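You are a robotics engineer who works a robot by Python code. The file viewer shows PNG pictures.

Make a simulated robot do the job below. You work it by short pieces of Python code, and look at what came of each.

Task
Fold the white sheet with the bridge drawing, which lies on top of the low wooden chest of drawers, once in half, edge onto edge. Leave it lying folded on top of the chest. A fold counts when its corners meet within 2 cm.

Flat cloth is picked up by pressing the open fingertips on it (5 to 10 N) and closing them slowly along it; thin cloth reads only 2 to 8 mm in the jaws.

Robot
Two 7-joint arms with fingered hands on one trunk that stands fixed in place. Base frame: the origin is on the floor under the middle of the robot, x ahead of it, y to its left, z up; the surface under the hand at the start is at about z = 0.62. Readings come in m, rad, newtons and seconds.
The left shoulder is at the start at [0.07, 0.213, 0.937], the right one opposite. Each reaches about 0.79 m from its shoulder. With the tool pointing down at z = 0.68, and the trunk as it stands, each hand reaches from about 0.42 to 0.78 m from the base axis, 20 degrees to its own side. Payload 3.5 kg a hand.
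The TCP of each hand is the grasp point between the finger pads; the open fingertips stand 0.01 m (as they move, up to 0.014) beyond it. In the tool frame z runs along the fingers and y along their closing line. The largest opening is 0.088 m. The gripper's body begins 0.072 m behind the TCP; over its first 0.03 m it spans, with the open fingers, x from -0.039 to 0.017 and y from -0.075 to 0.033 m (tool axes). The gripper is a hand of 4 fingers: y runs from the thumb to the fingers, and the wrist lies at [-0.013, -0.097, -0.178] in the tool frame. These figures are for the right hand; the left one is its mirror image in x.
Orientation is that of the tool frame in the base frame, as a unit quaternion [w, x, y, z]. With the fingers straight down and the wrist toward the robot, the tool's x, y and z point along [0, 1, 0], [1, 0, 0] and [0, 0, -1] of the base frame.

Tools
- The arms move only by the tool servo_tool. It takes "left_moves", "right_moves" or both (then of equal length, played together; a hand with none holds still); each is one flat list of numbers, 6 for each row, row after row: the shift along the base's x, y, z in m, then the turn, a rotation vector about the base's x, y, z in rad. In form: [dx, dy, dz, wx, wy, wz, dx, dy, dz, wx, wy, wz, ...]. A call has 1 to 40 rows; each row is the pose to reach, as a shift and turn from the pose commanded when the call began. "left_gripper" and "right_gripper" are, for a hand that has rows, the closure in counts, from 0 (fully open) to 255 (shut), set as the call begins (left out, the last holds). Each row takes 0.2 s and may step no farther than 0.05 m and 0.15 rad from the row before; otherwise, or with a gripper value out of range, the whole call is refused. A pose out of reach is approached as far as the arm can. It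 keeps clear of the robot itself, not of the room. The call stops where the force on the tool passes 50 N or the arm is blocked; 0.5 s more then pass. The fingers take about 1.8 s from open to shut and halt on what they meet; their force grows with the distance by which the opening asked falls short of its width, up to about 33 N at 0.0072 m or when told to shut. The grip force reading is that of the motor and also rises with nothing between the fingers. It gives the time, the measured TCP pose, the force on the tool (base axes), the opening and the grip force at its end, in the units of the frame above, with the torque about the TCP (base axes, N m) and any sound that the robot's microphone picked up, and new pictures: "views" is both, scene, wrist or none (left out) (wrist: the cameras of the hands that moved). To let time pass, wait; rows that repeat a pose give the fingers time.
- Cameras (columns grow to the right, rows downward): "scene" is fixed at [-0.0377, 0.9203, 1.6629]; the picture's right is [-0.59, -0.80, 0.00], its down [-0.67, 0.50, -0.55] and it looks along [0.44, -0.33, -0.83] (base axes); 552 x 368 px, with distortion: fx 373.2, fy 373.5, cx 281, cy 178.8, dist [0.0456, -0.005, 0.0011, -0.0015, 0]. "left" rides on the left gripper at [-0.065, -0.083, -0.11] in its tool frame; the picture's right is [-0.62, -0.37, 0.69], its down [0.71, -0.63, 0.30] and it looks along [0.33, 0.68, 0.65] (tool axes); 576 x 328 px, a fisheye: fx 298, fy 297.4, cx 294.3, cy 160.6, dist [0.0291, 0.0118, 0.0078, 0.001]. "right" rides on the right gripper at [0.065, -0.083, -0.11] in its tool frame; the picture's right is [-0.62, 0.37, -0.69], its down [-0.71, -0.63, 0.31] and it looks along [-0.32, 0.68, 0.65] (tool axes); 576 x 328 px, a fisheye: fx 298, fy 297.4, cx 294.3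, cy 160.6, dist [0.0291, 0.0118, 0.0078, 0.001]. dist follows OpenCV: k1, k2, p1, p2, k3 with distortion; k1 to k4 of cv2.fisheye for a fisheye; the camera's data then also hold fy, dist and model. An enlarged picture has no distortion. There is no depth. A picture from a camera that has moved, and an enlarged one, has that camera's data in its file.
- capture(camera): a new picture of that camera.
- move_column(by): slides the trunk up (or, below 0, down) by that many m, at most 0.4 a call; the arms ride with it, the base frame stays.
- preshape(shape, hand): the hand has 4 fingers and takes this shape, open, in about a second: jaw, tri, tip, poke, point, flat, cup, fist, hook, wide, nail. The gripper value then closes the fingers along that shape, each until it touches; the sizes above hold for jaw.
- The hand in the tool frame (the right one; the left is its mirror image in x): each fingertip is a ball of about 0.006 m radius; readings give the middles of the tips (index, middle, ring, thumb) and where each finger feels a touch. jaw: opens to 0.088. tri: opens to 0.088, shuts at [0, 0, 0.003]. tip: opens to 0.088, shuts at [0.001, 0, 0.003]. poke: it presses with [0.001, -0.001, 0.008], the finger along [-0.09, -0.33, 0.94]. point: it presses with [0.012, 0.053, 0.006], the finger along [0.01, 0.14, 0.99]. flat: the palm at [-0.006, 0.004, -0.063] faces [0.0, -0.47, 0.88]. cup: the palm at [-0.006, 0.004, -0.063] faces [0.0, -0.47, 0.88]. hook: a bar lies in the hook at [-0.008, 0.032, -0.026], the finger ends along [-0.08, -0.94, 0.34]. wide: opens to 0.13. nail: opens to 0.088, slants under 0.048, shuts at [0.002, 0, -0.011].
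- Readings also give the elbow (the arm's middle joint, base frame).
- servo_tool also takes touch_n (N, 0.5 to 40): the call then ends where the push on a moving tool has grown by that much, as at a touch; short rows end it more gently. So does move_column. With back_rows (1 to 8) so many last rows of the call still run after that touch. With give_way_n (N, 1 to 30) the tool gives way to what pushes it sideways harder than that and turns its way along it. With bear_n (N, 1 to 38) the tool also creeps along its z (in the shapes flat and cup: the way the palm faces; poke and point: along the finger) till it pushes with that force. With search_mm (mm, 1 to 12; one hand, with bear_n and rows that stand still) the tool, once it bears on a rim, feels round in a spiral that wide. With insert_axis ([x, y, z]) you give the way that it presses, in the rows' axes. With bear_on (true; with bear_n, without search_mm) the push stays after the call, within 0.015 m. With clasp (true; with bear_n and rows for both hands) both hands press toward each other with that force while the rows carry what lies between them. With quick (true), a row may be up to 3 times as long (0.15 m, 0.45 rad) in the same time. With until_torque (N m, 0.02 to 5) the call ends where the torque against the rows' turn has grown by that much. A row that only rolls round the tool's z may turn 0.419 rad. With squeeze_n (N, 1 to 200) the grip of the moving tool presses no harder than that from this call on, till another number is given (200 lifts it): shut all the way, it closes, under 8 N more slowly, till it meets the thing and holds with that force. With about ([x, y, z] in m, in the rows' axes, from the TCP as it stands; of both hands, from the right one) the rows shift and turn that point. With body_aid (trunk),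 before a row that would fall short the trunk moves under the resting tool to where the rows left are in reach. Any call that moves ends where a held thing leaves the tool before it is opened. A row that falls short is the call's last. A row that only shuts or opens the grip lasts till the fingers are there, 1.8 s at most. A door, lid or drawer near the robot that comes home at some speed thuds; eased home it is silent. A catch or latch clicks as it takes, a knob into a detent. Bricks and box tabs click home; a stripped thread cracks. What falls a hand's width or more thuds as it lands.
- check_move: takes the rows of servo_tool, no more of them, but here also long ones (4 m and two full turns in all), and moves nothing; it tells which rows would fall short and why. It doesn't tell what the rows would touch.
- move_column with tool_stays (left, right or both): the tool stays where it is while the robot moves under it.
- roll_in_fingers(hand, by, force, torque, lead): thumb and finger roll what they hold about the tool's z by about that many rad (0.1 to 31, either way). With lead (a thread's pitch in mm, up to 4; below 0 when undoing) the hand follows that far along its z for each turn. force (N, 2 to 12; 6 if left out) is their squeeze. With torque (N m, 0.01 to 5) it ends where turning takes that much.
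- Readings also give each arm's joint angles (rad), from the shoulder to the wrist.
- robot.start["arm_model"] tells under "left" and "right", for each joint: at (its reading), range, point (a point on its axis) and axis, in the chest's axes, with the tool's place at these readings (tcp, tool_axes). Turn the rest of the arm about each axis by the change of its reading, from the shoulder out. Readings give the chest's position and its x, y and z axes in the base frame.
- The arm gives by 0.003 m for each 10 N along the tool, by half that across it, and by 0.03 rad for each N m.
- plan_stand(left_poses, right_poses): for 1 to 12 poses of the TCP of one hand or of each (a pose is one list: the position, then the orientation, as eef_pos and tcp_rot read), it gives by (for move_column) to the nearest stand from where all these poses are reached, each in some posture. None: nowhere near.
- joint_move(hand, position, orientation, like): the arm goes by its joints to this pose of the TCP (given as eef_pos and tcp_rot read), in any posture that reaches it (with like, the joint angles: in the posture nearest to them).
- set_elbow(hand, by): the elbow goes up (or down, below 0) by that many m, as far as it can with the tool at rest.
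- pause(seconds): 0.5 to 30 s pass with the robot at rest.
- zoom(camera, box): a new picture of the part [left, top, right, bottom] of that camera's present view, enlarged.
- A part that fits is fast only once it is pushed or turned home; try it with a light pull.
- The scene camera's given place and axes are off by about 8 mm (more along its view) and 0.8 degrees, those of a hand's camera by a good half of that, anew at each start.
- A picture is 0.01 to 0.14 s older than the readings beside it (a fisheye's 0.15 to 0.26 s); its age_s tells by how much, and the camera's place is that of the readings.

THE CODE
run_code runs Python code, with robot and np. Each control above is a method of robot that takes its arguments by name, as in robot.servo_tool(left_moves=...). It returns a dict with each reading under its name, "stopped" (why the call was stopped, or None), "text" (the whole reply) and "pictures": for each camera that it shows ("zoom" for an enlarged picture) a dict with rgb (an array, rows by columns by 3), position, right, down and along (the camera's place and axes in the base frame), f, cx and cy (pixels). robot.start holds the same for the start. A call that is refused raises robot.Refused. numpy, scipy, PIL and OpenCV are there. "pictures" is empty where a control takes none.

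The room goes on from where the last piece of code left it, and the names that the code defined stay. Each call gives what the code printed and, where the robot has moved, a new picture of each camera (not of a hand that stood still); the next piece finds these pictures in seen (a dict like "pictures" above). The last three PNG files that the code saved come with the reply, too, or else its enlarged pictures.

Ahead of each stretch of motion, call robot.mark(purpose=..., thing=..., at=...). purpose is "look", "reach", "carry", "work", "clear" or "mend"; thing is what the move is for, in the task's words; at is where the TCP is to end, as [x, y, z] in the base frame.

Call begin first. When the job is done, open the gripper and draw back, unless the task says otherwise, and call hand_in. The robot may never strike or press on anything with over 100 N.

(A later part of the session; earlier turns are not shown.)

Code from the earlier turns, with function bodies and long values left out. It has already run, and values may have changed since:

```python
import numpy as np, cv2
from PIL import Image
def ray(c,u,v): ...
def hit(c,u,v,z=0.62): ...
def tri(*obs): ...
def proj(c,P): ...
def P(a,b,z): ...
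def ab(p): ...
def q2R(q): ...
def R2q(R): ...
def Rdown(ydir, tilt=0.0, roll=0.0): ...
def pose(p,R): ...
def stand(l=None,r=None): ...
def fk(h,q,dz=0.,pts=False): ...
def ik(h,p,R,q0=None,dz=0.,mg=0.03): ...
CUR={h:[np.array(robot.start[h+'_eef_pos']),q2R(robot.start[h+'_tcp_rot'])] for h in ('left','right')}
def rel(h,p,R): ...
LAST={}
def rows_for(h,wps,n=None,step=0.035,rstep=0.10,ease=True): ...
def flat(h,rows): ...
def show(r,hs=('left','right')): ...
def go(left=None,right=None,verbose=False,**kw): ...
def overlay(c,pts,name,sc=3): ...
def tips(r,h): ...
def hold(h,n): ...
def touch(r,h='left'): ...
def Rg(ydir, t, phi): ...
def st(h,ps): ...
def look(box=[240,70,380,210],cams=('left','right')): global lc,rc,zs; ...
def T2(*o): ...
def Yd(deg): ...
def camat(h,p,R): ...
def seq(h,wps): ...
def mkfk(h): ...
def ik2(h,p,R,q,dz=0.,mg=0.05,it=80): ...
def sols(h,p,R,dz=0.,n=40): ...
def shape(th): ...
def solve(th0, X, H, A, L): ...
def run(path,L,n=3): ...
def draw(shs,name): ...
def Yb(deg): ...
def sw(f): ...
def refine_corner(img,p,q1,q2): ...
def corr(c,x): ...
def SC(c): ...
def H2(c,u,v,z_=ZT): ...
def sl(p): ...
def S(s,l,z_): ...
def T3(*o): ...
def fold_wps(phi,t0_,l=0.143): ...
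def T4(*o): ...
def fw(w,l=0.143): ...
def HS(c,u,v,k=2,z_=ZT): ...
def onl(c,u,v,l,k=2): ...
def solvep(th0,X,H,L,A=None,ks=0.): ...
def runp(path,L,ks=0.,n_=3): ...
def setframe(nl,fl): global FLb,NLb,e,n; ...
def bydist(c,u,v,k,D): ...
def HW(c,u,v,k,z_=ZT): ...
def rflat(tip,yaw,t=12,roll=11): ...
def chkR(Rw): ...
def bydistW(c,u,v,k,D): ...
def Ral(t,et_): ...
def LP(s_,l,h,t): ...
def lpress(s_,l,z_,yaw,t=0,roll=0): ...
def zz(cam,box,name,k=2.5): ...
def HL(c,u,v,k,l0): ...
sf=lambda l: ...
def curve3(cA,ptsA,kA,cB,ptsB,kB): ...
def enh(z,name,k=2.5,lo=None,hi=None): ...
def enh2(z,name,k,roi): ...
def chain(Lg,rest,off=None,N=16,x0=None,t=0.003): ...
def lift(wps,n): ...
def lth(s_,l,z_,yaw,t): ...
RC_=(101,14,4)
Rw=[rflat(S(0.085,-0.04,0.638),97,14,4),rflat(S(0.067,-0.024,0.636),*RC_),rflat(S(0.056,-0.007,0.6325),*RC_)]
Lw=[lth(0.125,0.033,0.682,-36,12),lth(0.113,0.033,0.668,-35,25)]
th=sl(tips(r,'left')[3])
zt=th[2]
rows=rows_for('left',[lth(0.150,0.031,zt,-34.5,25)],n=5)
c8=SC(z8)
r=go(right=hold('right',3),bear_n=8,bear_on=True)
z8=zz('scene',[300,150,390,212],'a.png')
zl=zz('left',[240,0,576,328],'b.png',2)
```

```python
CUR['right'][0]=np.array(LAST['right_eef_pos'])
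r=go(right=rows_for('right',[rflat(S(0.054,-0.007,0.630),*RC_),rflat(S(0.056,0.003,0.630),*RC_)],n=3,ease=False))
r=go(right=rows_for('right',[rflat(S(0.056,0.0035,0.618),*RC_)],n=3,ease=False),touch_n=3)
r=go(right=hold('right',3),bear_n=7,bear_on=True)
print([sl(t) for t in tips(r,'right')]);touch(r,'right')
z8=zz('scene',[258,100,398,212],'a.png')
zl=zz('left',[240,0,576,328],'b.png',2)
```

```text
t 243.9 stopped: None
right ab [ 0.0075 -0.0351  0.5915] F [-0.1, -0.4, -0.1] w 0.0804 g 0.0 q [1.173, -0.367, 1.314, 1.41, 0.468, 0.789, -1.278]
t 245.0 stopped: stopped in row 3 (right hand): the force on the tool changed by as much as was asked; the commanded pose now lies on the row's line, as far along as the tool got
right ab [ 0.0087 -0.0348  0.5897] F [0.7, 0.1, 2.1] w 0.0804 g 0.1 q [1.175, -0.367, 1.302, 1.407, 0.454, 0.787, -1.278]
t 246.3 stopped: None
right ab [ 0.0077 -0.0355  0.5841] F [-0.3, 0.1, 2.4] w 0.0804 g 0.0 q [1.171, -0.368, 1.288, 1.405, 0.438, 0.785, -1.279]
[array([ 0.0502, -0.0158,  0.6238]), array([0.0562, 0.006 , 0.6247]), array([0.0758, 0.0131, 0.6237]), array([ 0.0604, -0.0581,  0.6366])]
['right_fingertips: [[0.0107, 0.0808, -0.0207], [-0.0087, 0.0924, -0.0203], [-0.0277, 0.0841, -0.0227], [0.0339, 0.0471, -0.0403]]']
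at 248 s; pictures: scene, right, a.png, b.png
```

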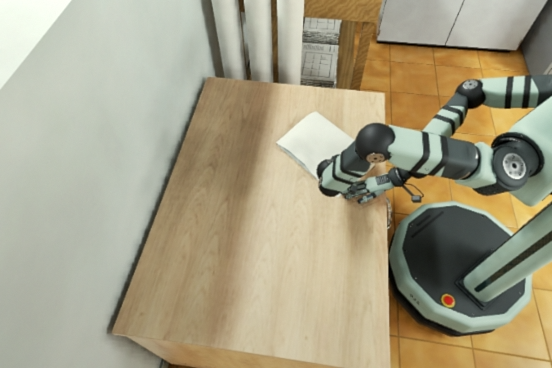

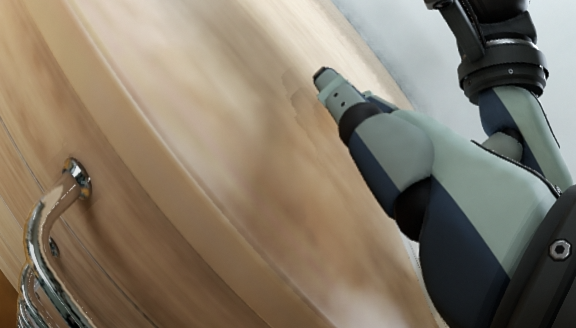

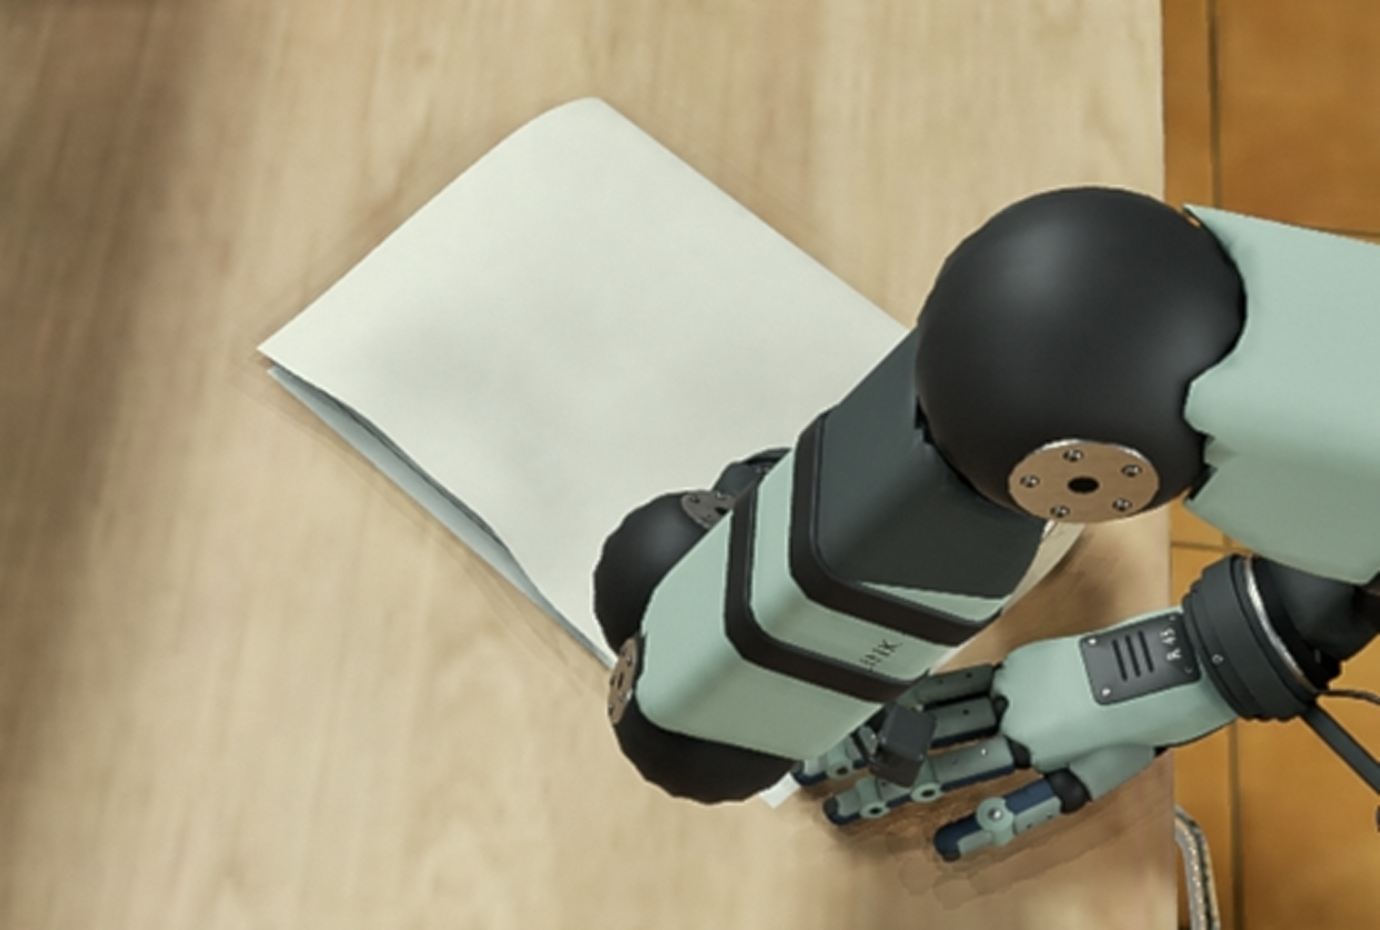

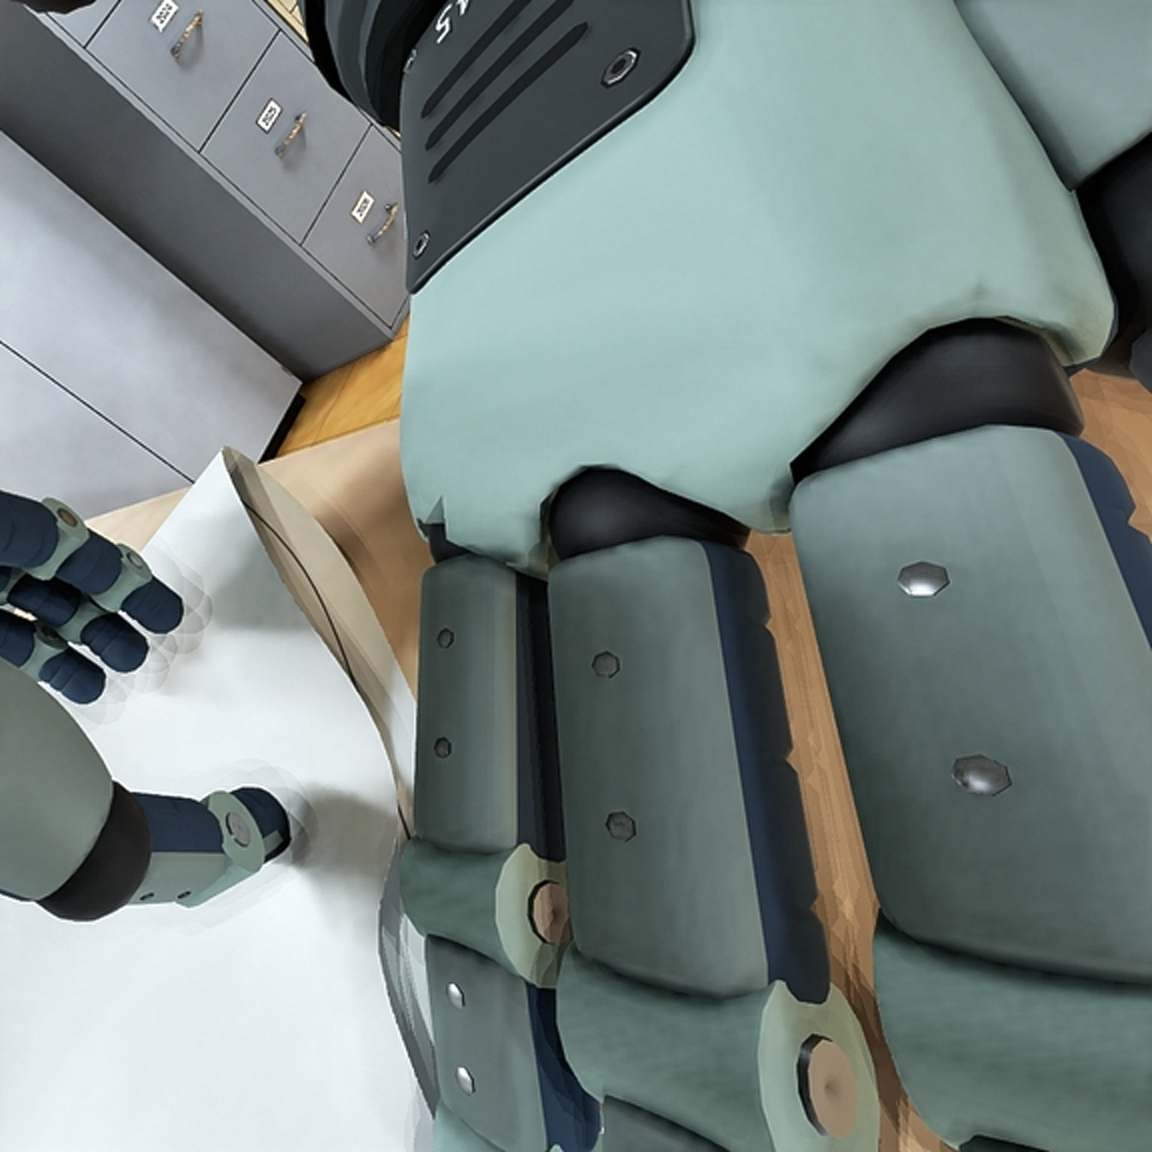

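```python
import inspect
cs=zz('scene',[258,106,388,212],'a.png',k=2.5)
cl=zz('left',[0,0,576,328],'b.png',k=2)
cr=zz('right',[0,0,576,328],'c.png',k=2)
print(CUR)
print(LAST['text'][:3000])
```

```text
{'left': [array([0.4111, 0.2701, 0.642 ]), Rotation.from_matrix(array([[ 0.9801,  0.1799,  0.0839],
                            [ 0.1985, -0.8883, -0.4142],
                            [-0.    ,  0.4226, -0.9063]]))], 'right': [array([0.306 , 0.3157, 0.5841]), Rotation.from_matrix(array([[-0.8362,  0.5433,  0.0752],
                            [ 0.544 ,  0.8041,  0.2397],
                            [ 0.0698,  0.2413, -0.9679]]))]}
time: 246.3
left_eef_pos: [0.41, 0.271, 0.6428]
left_tcp_rot: [0.216, 0.971, 0.096, 0.026]
left_ft_force: [0.3, 0.0, 1.8]
left_mean force: [-0.63, 0.14, 2.09]
left_wrist_torque: [0.05, 0.03, 0.0]
left_width: 0.0432
left_grasp_force: 0.1
left_shape: jaw
left_fingertips: [[-0.0048, 0.0268, 0.003], [0.0088, 0.0282, 0.0034], [0.023, 0.0275, -0.0001], [-0.0004, -0.028, 0.002]]
left_joint angles: [2.021, 0.761, -0.262, 1.651, -1.08, -0.641, -1.644]
left_elbow: [0.2718, 0.4216, 1.0014]
right_eef_pos: [0.306, 0.3157, 0.5841]
right_tcp_rot: [-0.001, 0.289, 0.949, 0.123]
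right_ft_force: [-0.3, 0.1, 2.4]
right_mean force: [0.33, 0.21, 2.04]
right_still pressing with: 7
right_wrist_torque: [0.12, -0.11, 0.01]
right_width: 0.0804
right_grasp_force: 0.0
right_shape: flat
right_fingertips: [[0.0107, 0.0808, -0.0207], [-0.0087, 0.0924, -0.0203], [-0.0277, 0.0841, -0.0227], [0.0339, 0.0471, -0.0403]]
right_joint angles: [1.171, -0.368, 1.288, 1.405, 0.438, 0.785, -1.279]
right_elbow: [0.3126, -0.0838, 0.8247]
right joints allow a turn about the tool's z of: [0.0, -0.873]
trunk travel left (down, up): [-0.5, 0.34]
chest position: [0.0018, 0.0021, 0.9358]
chest axes: [[1.0, 0.0, -0.0024], [0.0, 1.0, -0.0022], [0.0024, 0.0022, 1.0]]
at 248 s; pictures: a.png, b.png, c.png
```

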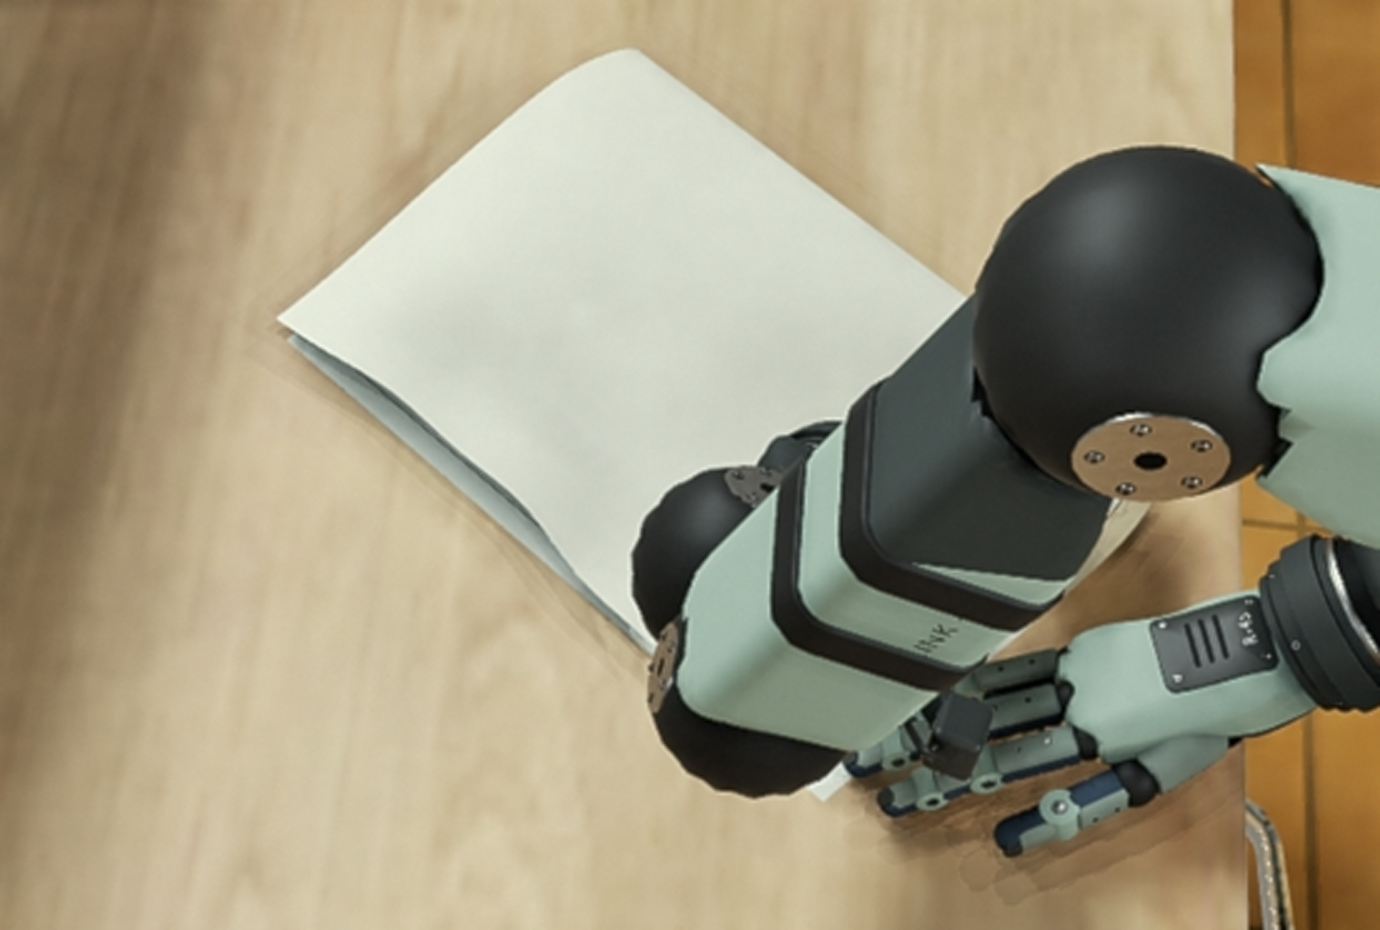

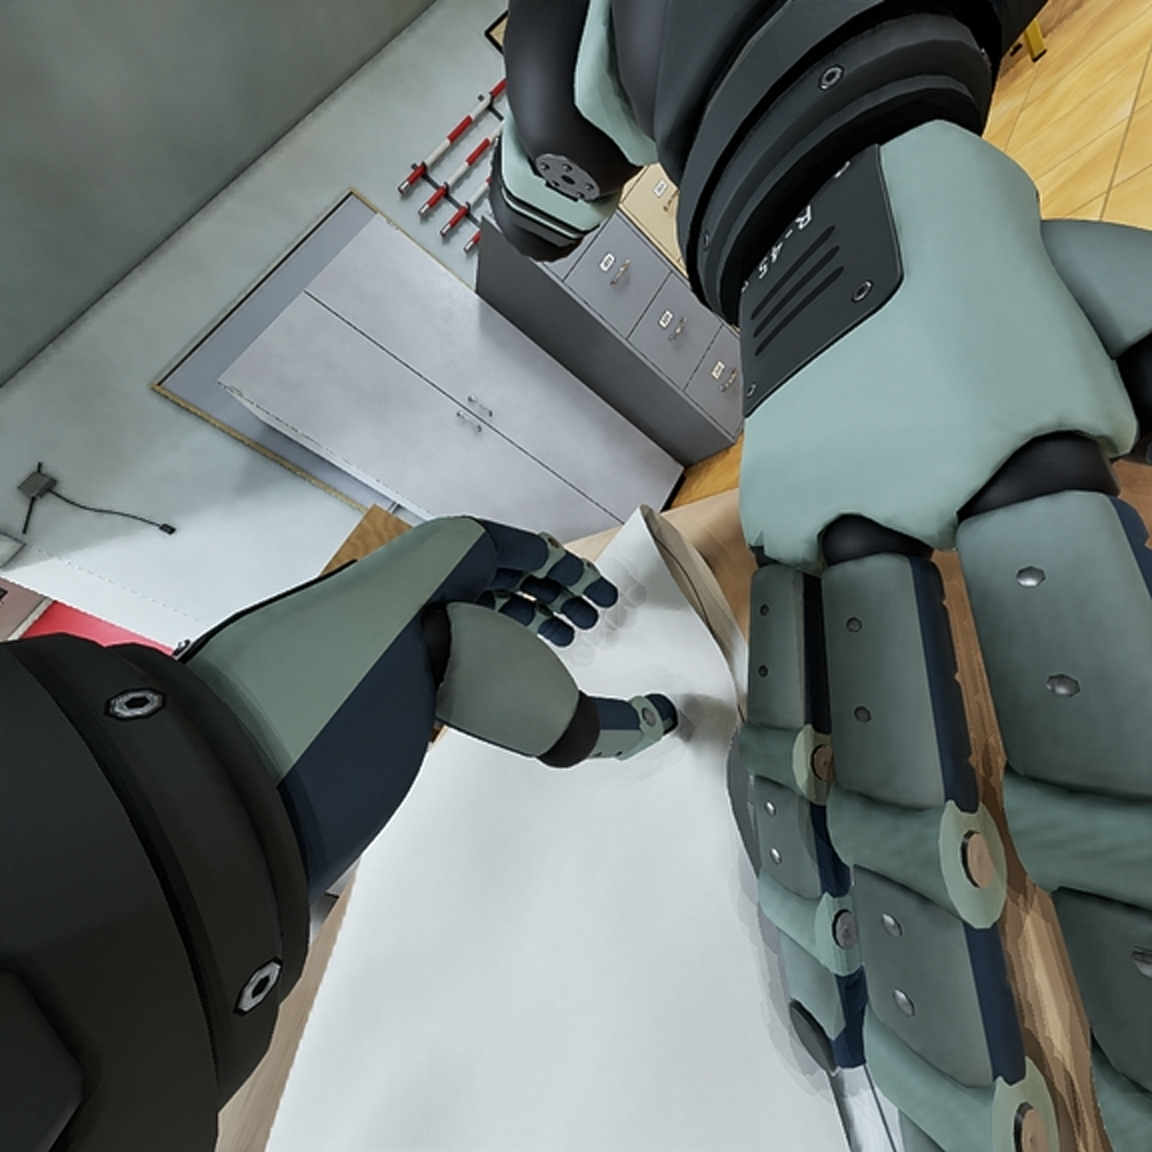

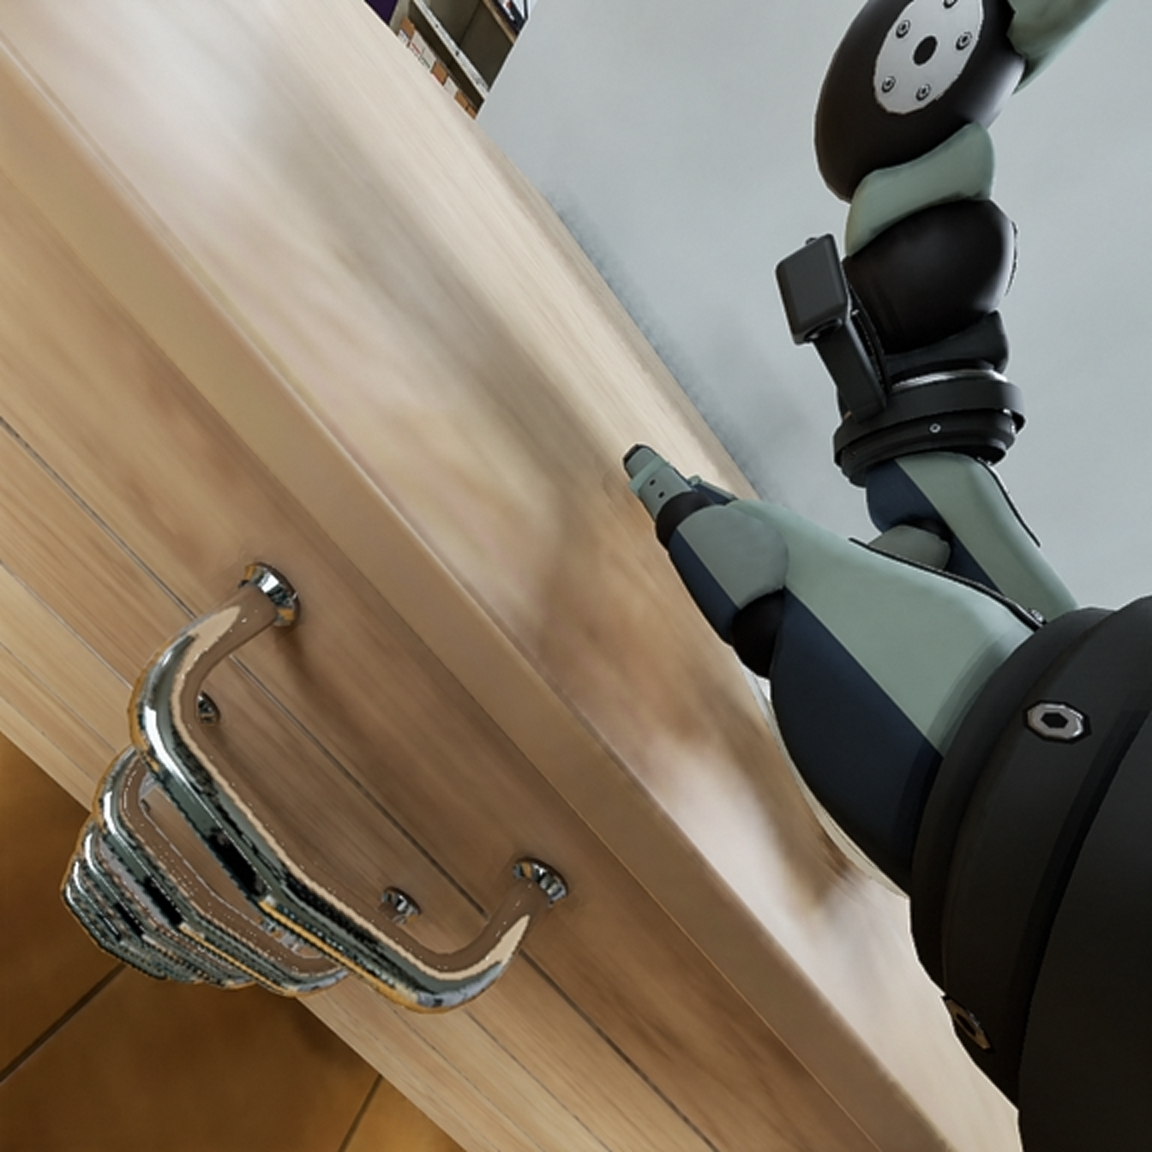

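```python
r=robot.pause(seconds=0.5);print(r['text'])
print('lower near',HS(SC(cs),822,797,2.5),'lower far',HS(SC(cs),288,338,2.5),'flap far',HS(SC(cs),277,319,2.5,0.63))
print([np.round(sl(t),4) for t in tips(r,'right')],[np.round(sl(t),4) for t in tips(r,'left')])
cl=zz('left',[300,150,520,328],'b.png',k=2)
cs2=zz('scene',[320,160,380,205],'a.png',k=2)
```

```text
time: 248.4
left_eef_pos: [0.4098, 0.2706, 0.6428]
left_tcp_rot: [0.216, 0.971, 0.096, 0.027]
left_ft_force: [0.5, 0.7, 1.1]
left_mean force: [0.65, 0.26, 0.81]
left_wrist_torque: [0.03, 0.0, -0.04]
left_width: 0.0433
left_grasp_force: 0.0
left_shape: jaw
left_fingertips: [[-0.0048, 0.0268, 0.003], [0.0088, 0.0282, 0.0034], [0.023, 0.0275, -0.0001], [-0.0004, -0.028, 0.002]]
left_joint angles: [2.018, 0.761, -0.26, 1.648, -1.08, -0.641, -1.642]
left_elbow: [0.2718, 0.4216, 1.0014]
right_eef_pos: [0.3055, 0.3154, 0.5881]
right_tcp_rot: [0.004, 0.289, 0.948, 0.131]
right_ft_force: [0.2, -0.6, 8.5]
right_mean force: [0.46, 0.07, 8.24]
right_still pressing with: 7
right_wrist_torque: [0.55, -0.5, -0.1]
right_width: 0.0804
right_grasp_force: 0.1
right_shape: flat
right_fingertips: [[0.0107, 0.0808, -0.0207], [-0.0092, 0.0896, -0.0167], [-0.0275, 0.0819, -0.02], [0.0339, 0.0471, -0.0403]]
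right_joint angles: [1.176, -0.367, 1.272, 1.414, 0.407, 0.798, -1.285]
right_elbow: [0.3097, -0.0818, 0.8249]
trunk travel left (down, up): [-0.5, 0.34]
chest position: [0.0016, 0.0014, 0.9364]
chest axes: [[1.0, 0.0, -0.0019], [0.0, 1.0, -0.0014], [0.0019, 0.0014, 1.0]]
lower near [0.0384 0.0027 0.618 ] lower far [0.0717 0.2959 0.618 ] flap far [0.069  0.2992 0.63  ]
[array([ 0.0508, -0.0169,  0.6291]), array([0.0583, 0.0037, 0.6261]), array([0.0772, 0.0106, 0.6261]), array([ 0.0611, -0.0594,  0.6411])] [array([0.1989, 0.0237, 0.6514]), array([0.2005, 0.0373, 0.6518]), array([0.1986, 0.0514, 0.6548]), array([0.1489, 0.029 , 0.6291])]
at 248 s; pictures: scene, b.png, a.png
```

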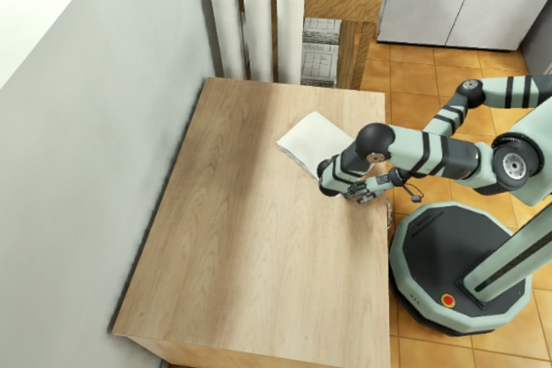

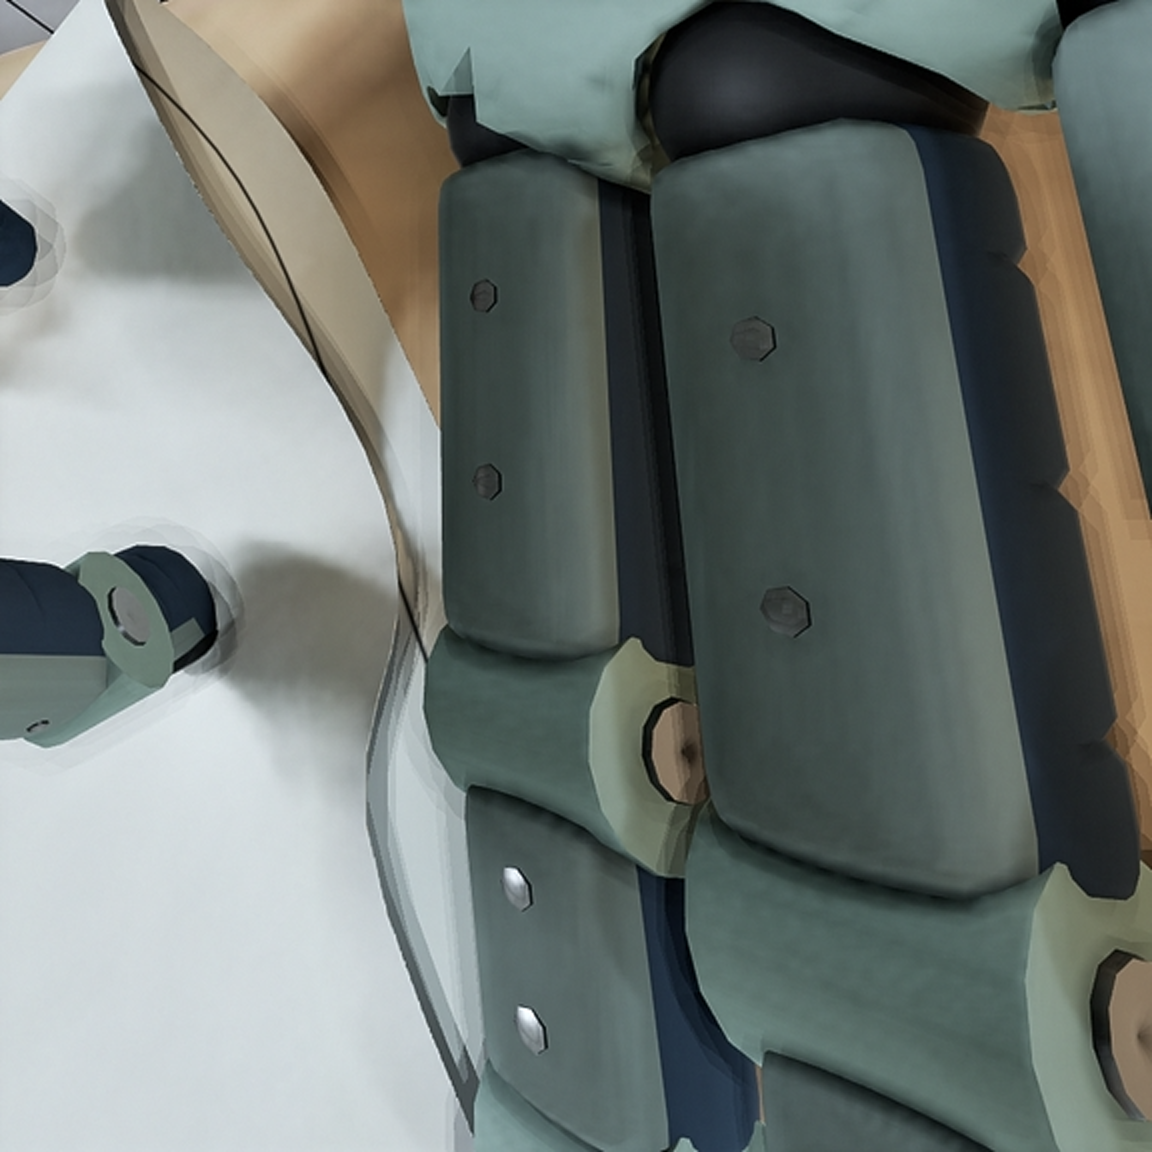

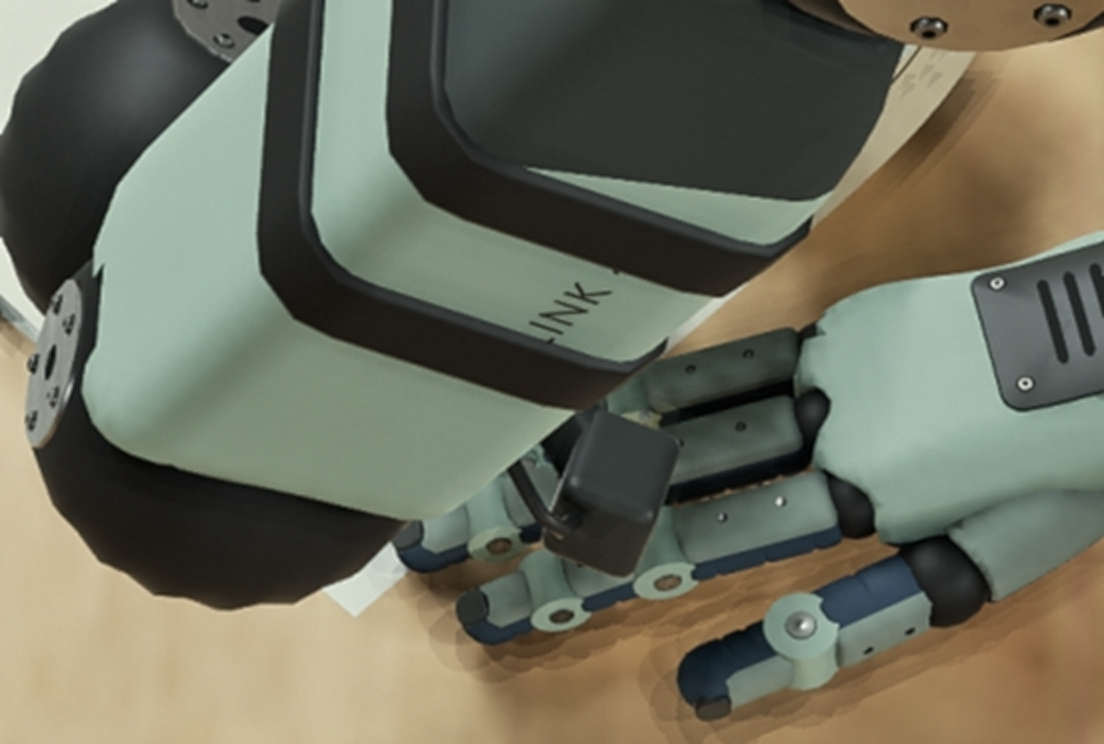

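```python
print('raw',HS(cs,822,797,2.5),HS(cs,288,338,2.5))
cl=zz('left',[340,240,470,328],'b.png',k=2)
cl0=robot.capture(camera='left')['pictures']['left']
Image.fromarray(cv2.resize(cl0['rgb'],None,fx=2.4,fy=2.4,interpolation=cv2.INTER_CUBIC)).save('a.png')
print(sl(cl['position']))
```

```text
raw [0.0346 0.0018 0.618 ] [0.0666 0.2945 0.618 ]
[ 0.0513 -0.0342  0.7073]
at 248 s; pictures: b.png, a.png
```

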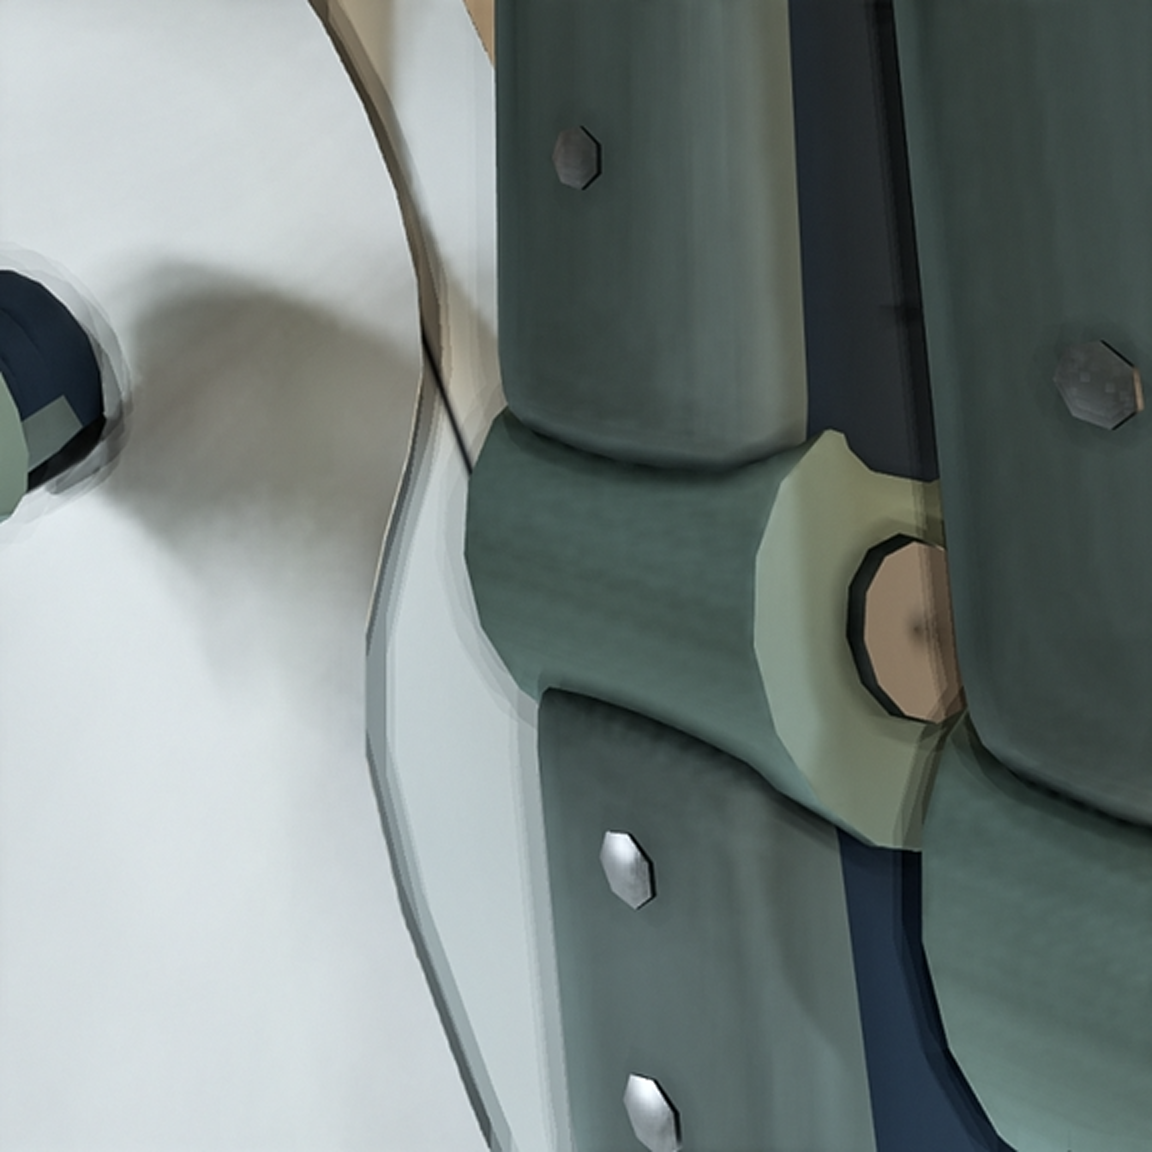

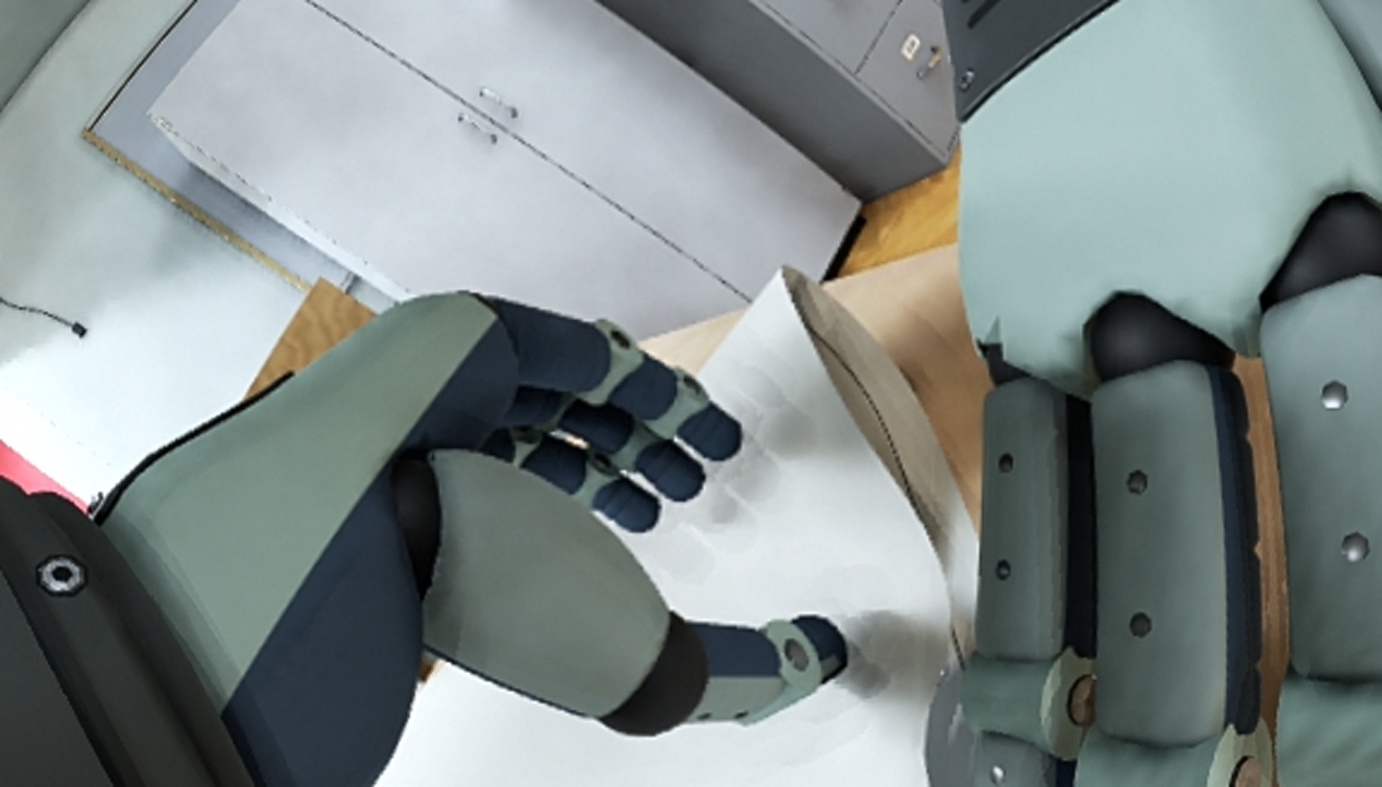

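```python
cl=zz('left',[240,0,576,328],'b.png',k=2)
cl2=zz('left',[0,0,576,328],'a.png',k=2)
for uv in [(735,690),(728,780),(760,880),(832,1075),(850,1148)]:
    print(uv,[np.round(HS(cl2,*uv,2,z),4) for z in (0.622,0.63)])
```

```text
(735, 690) [array([0.1352, 0.0032, 0.622 ]), array([ 0.1273, -0.0003,  0.63  ])]
(728, 780) [array([0.1142, 0.0164, 0.622 ]), array([0.1083, 0.0117, 0.63  ])]
(760, 880) [array([0.0927, 0.0177, 0.622 ]), array([0.0888, 0.0129, 0.63  ])]
(832, 1075) [array([0.0678, 0.0176, 0.622 ]), array([0.0662, 0.0128, 0.63  ])]
(850, 1148) [array([0.0619, 0.019 , 0.622 ]), array([0.0609, 0.014 , 0.63  ])]
at 248 s; pictures: b.png, a.png
```

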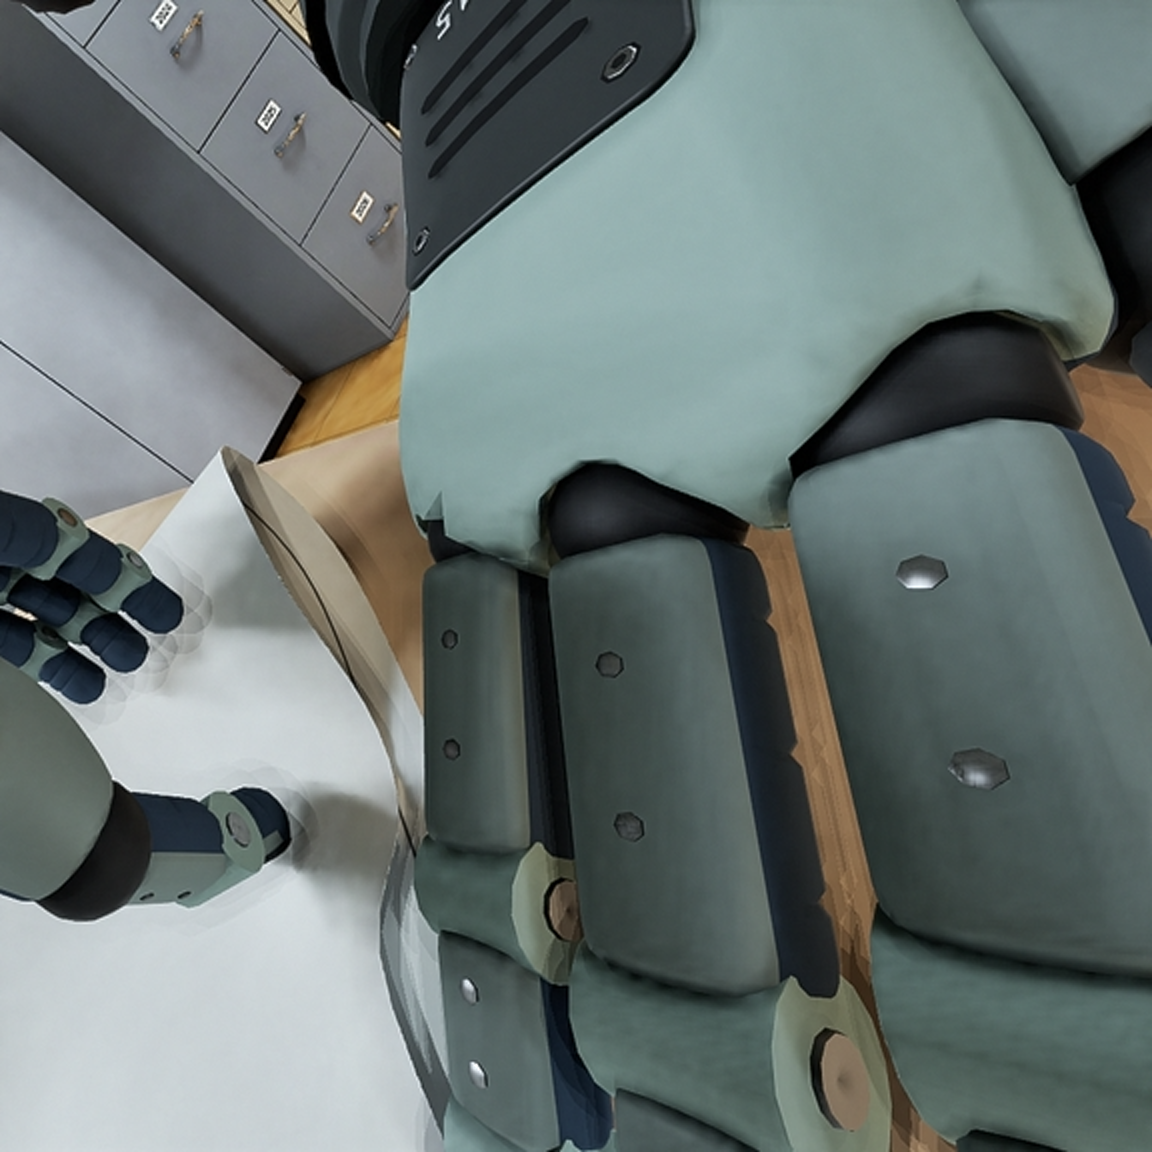

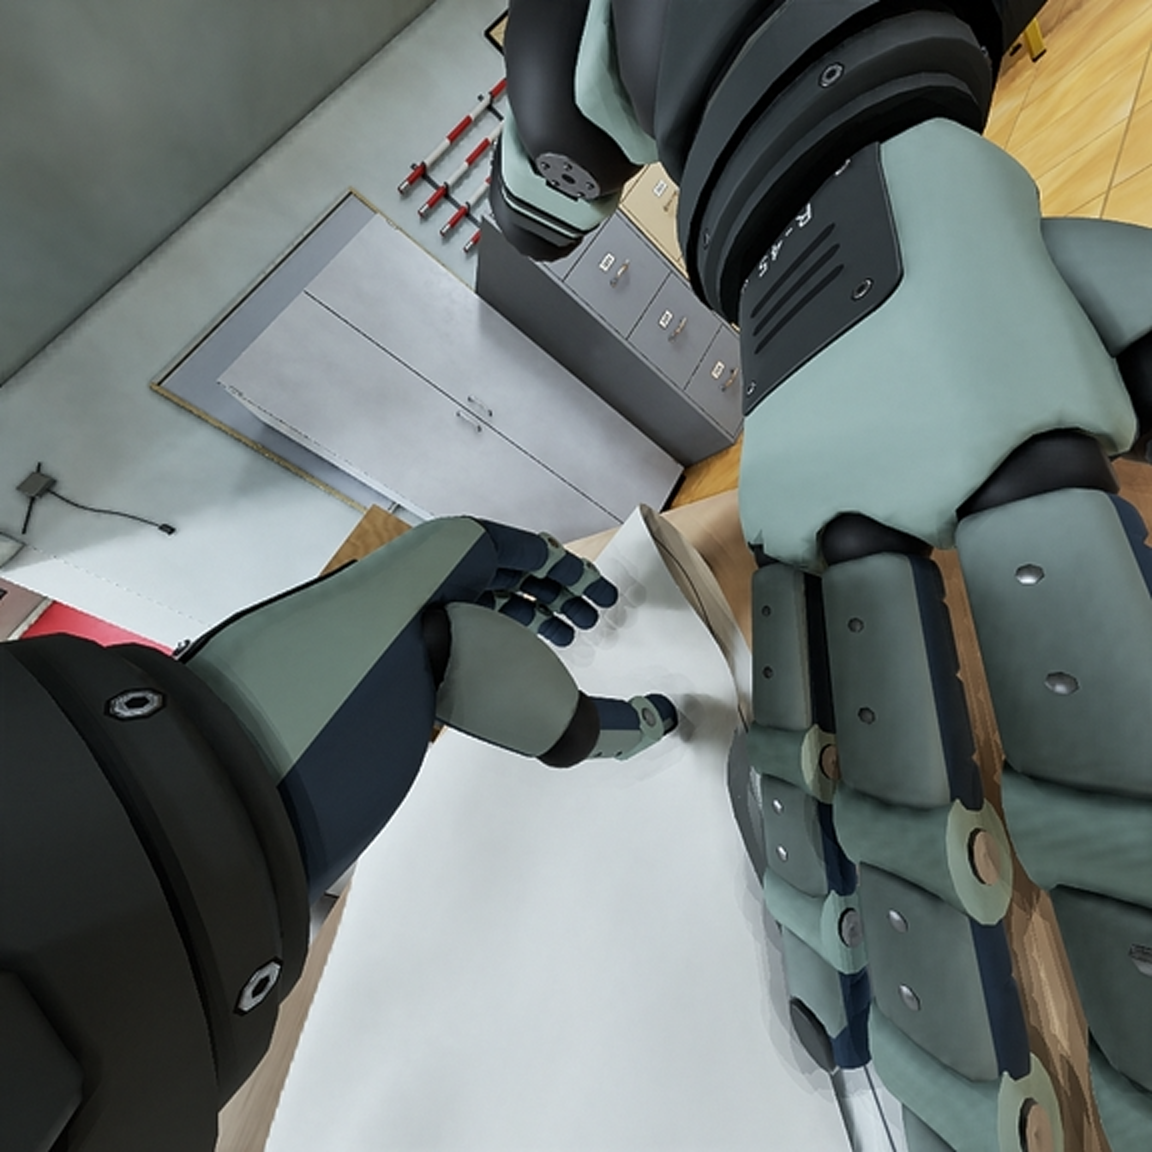

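```python
tg=lth(0.178,0.025,0.6285,-36.5,25)
robot.mark(purpose='mend',thing='white sheet: roll the fold so the corners meet',at=list(tg[0]))
r=go(left=rows_for('left',[tg],n=7),bear_n=2.5,insert_axis=[0,0,-1])
print(r['stopped'],[np.round(sl(t),4) for t in tips(r,'left')],[np.round(sl(t),4) for t in tips(r,'right')]);print([l for l in r['text'].split('\n') if 'force' in l or 'press' in l])
cs=zz('scene',[258,106,388,212],'a.png',k=2.5)
cl=zz('left',[240,0,576,328],'b.png',k=2)
```

```text
t 250.3 stopped: None
left ab [ 0.1346 -0.0165  0.6432] F [0.1, 4.1, 4.6] w 0.0442 g 0.0 q [2.018, 0.696, -0.243, 1.709, -1.059, -0.586, -1.672]
None [array([0.2277, 0.0173, 0.6517]), array([0.2298, 0.0308, 0.6522]), array([0.2283, 0.0451, 0.6552]), array([0.1769, 0.0245, 0.6277])] [array([ 0.0501, -0.0167,  0.6304]), array([0.0579, 0.0034, 0.6269]), array([0.0773, 0.0103, 0.6271]), array([ 0.0603, -0.0592,  0.6426])]
['left_ft_force: [0.1, 4.1, 4.6]', 'left_grasp_force: 0.0', 'right_ft_force: [-0.2, -0.9, 7.4]', 'right_still pressing with: 7', 'right_grasp_force: 0.0']
at 252 s; pictures: scene, left, a.png, b.png
```

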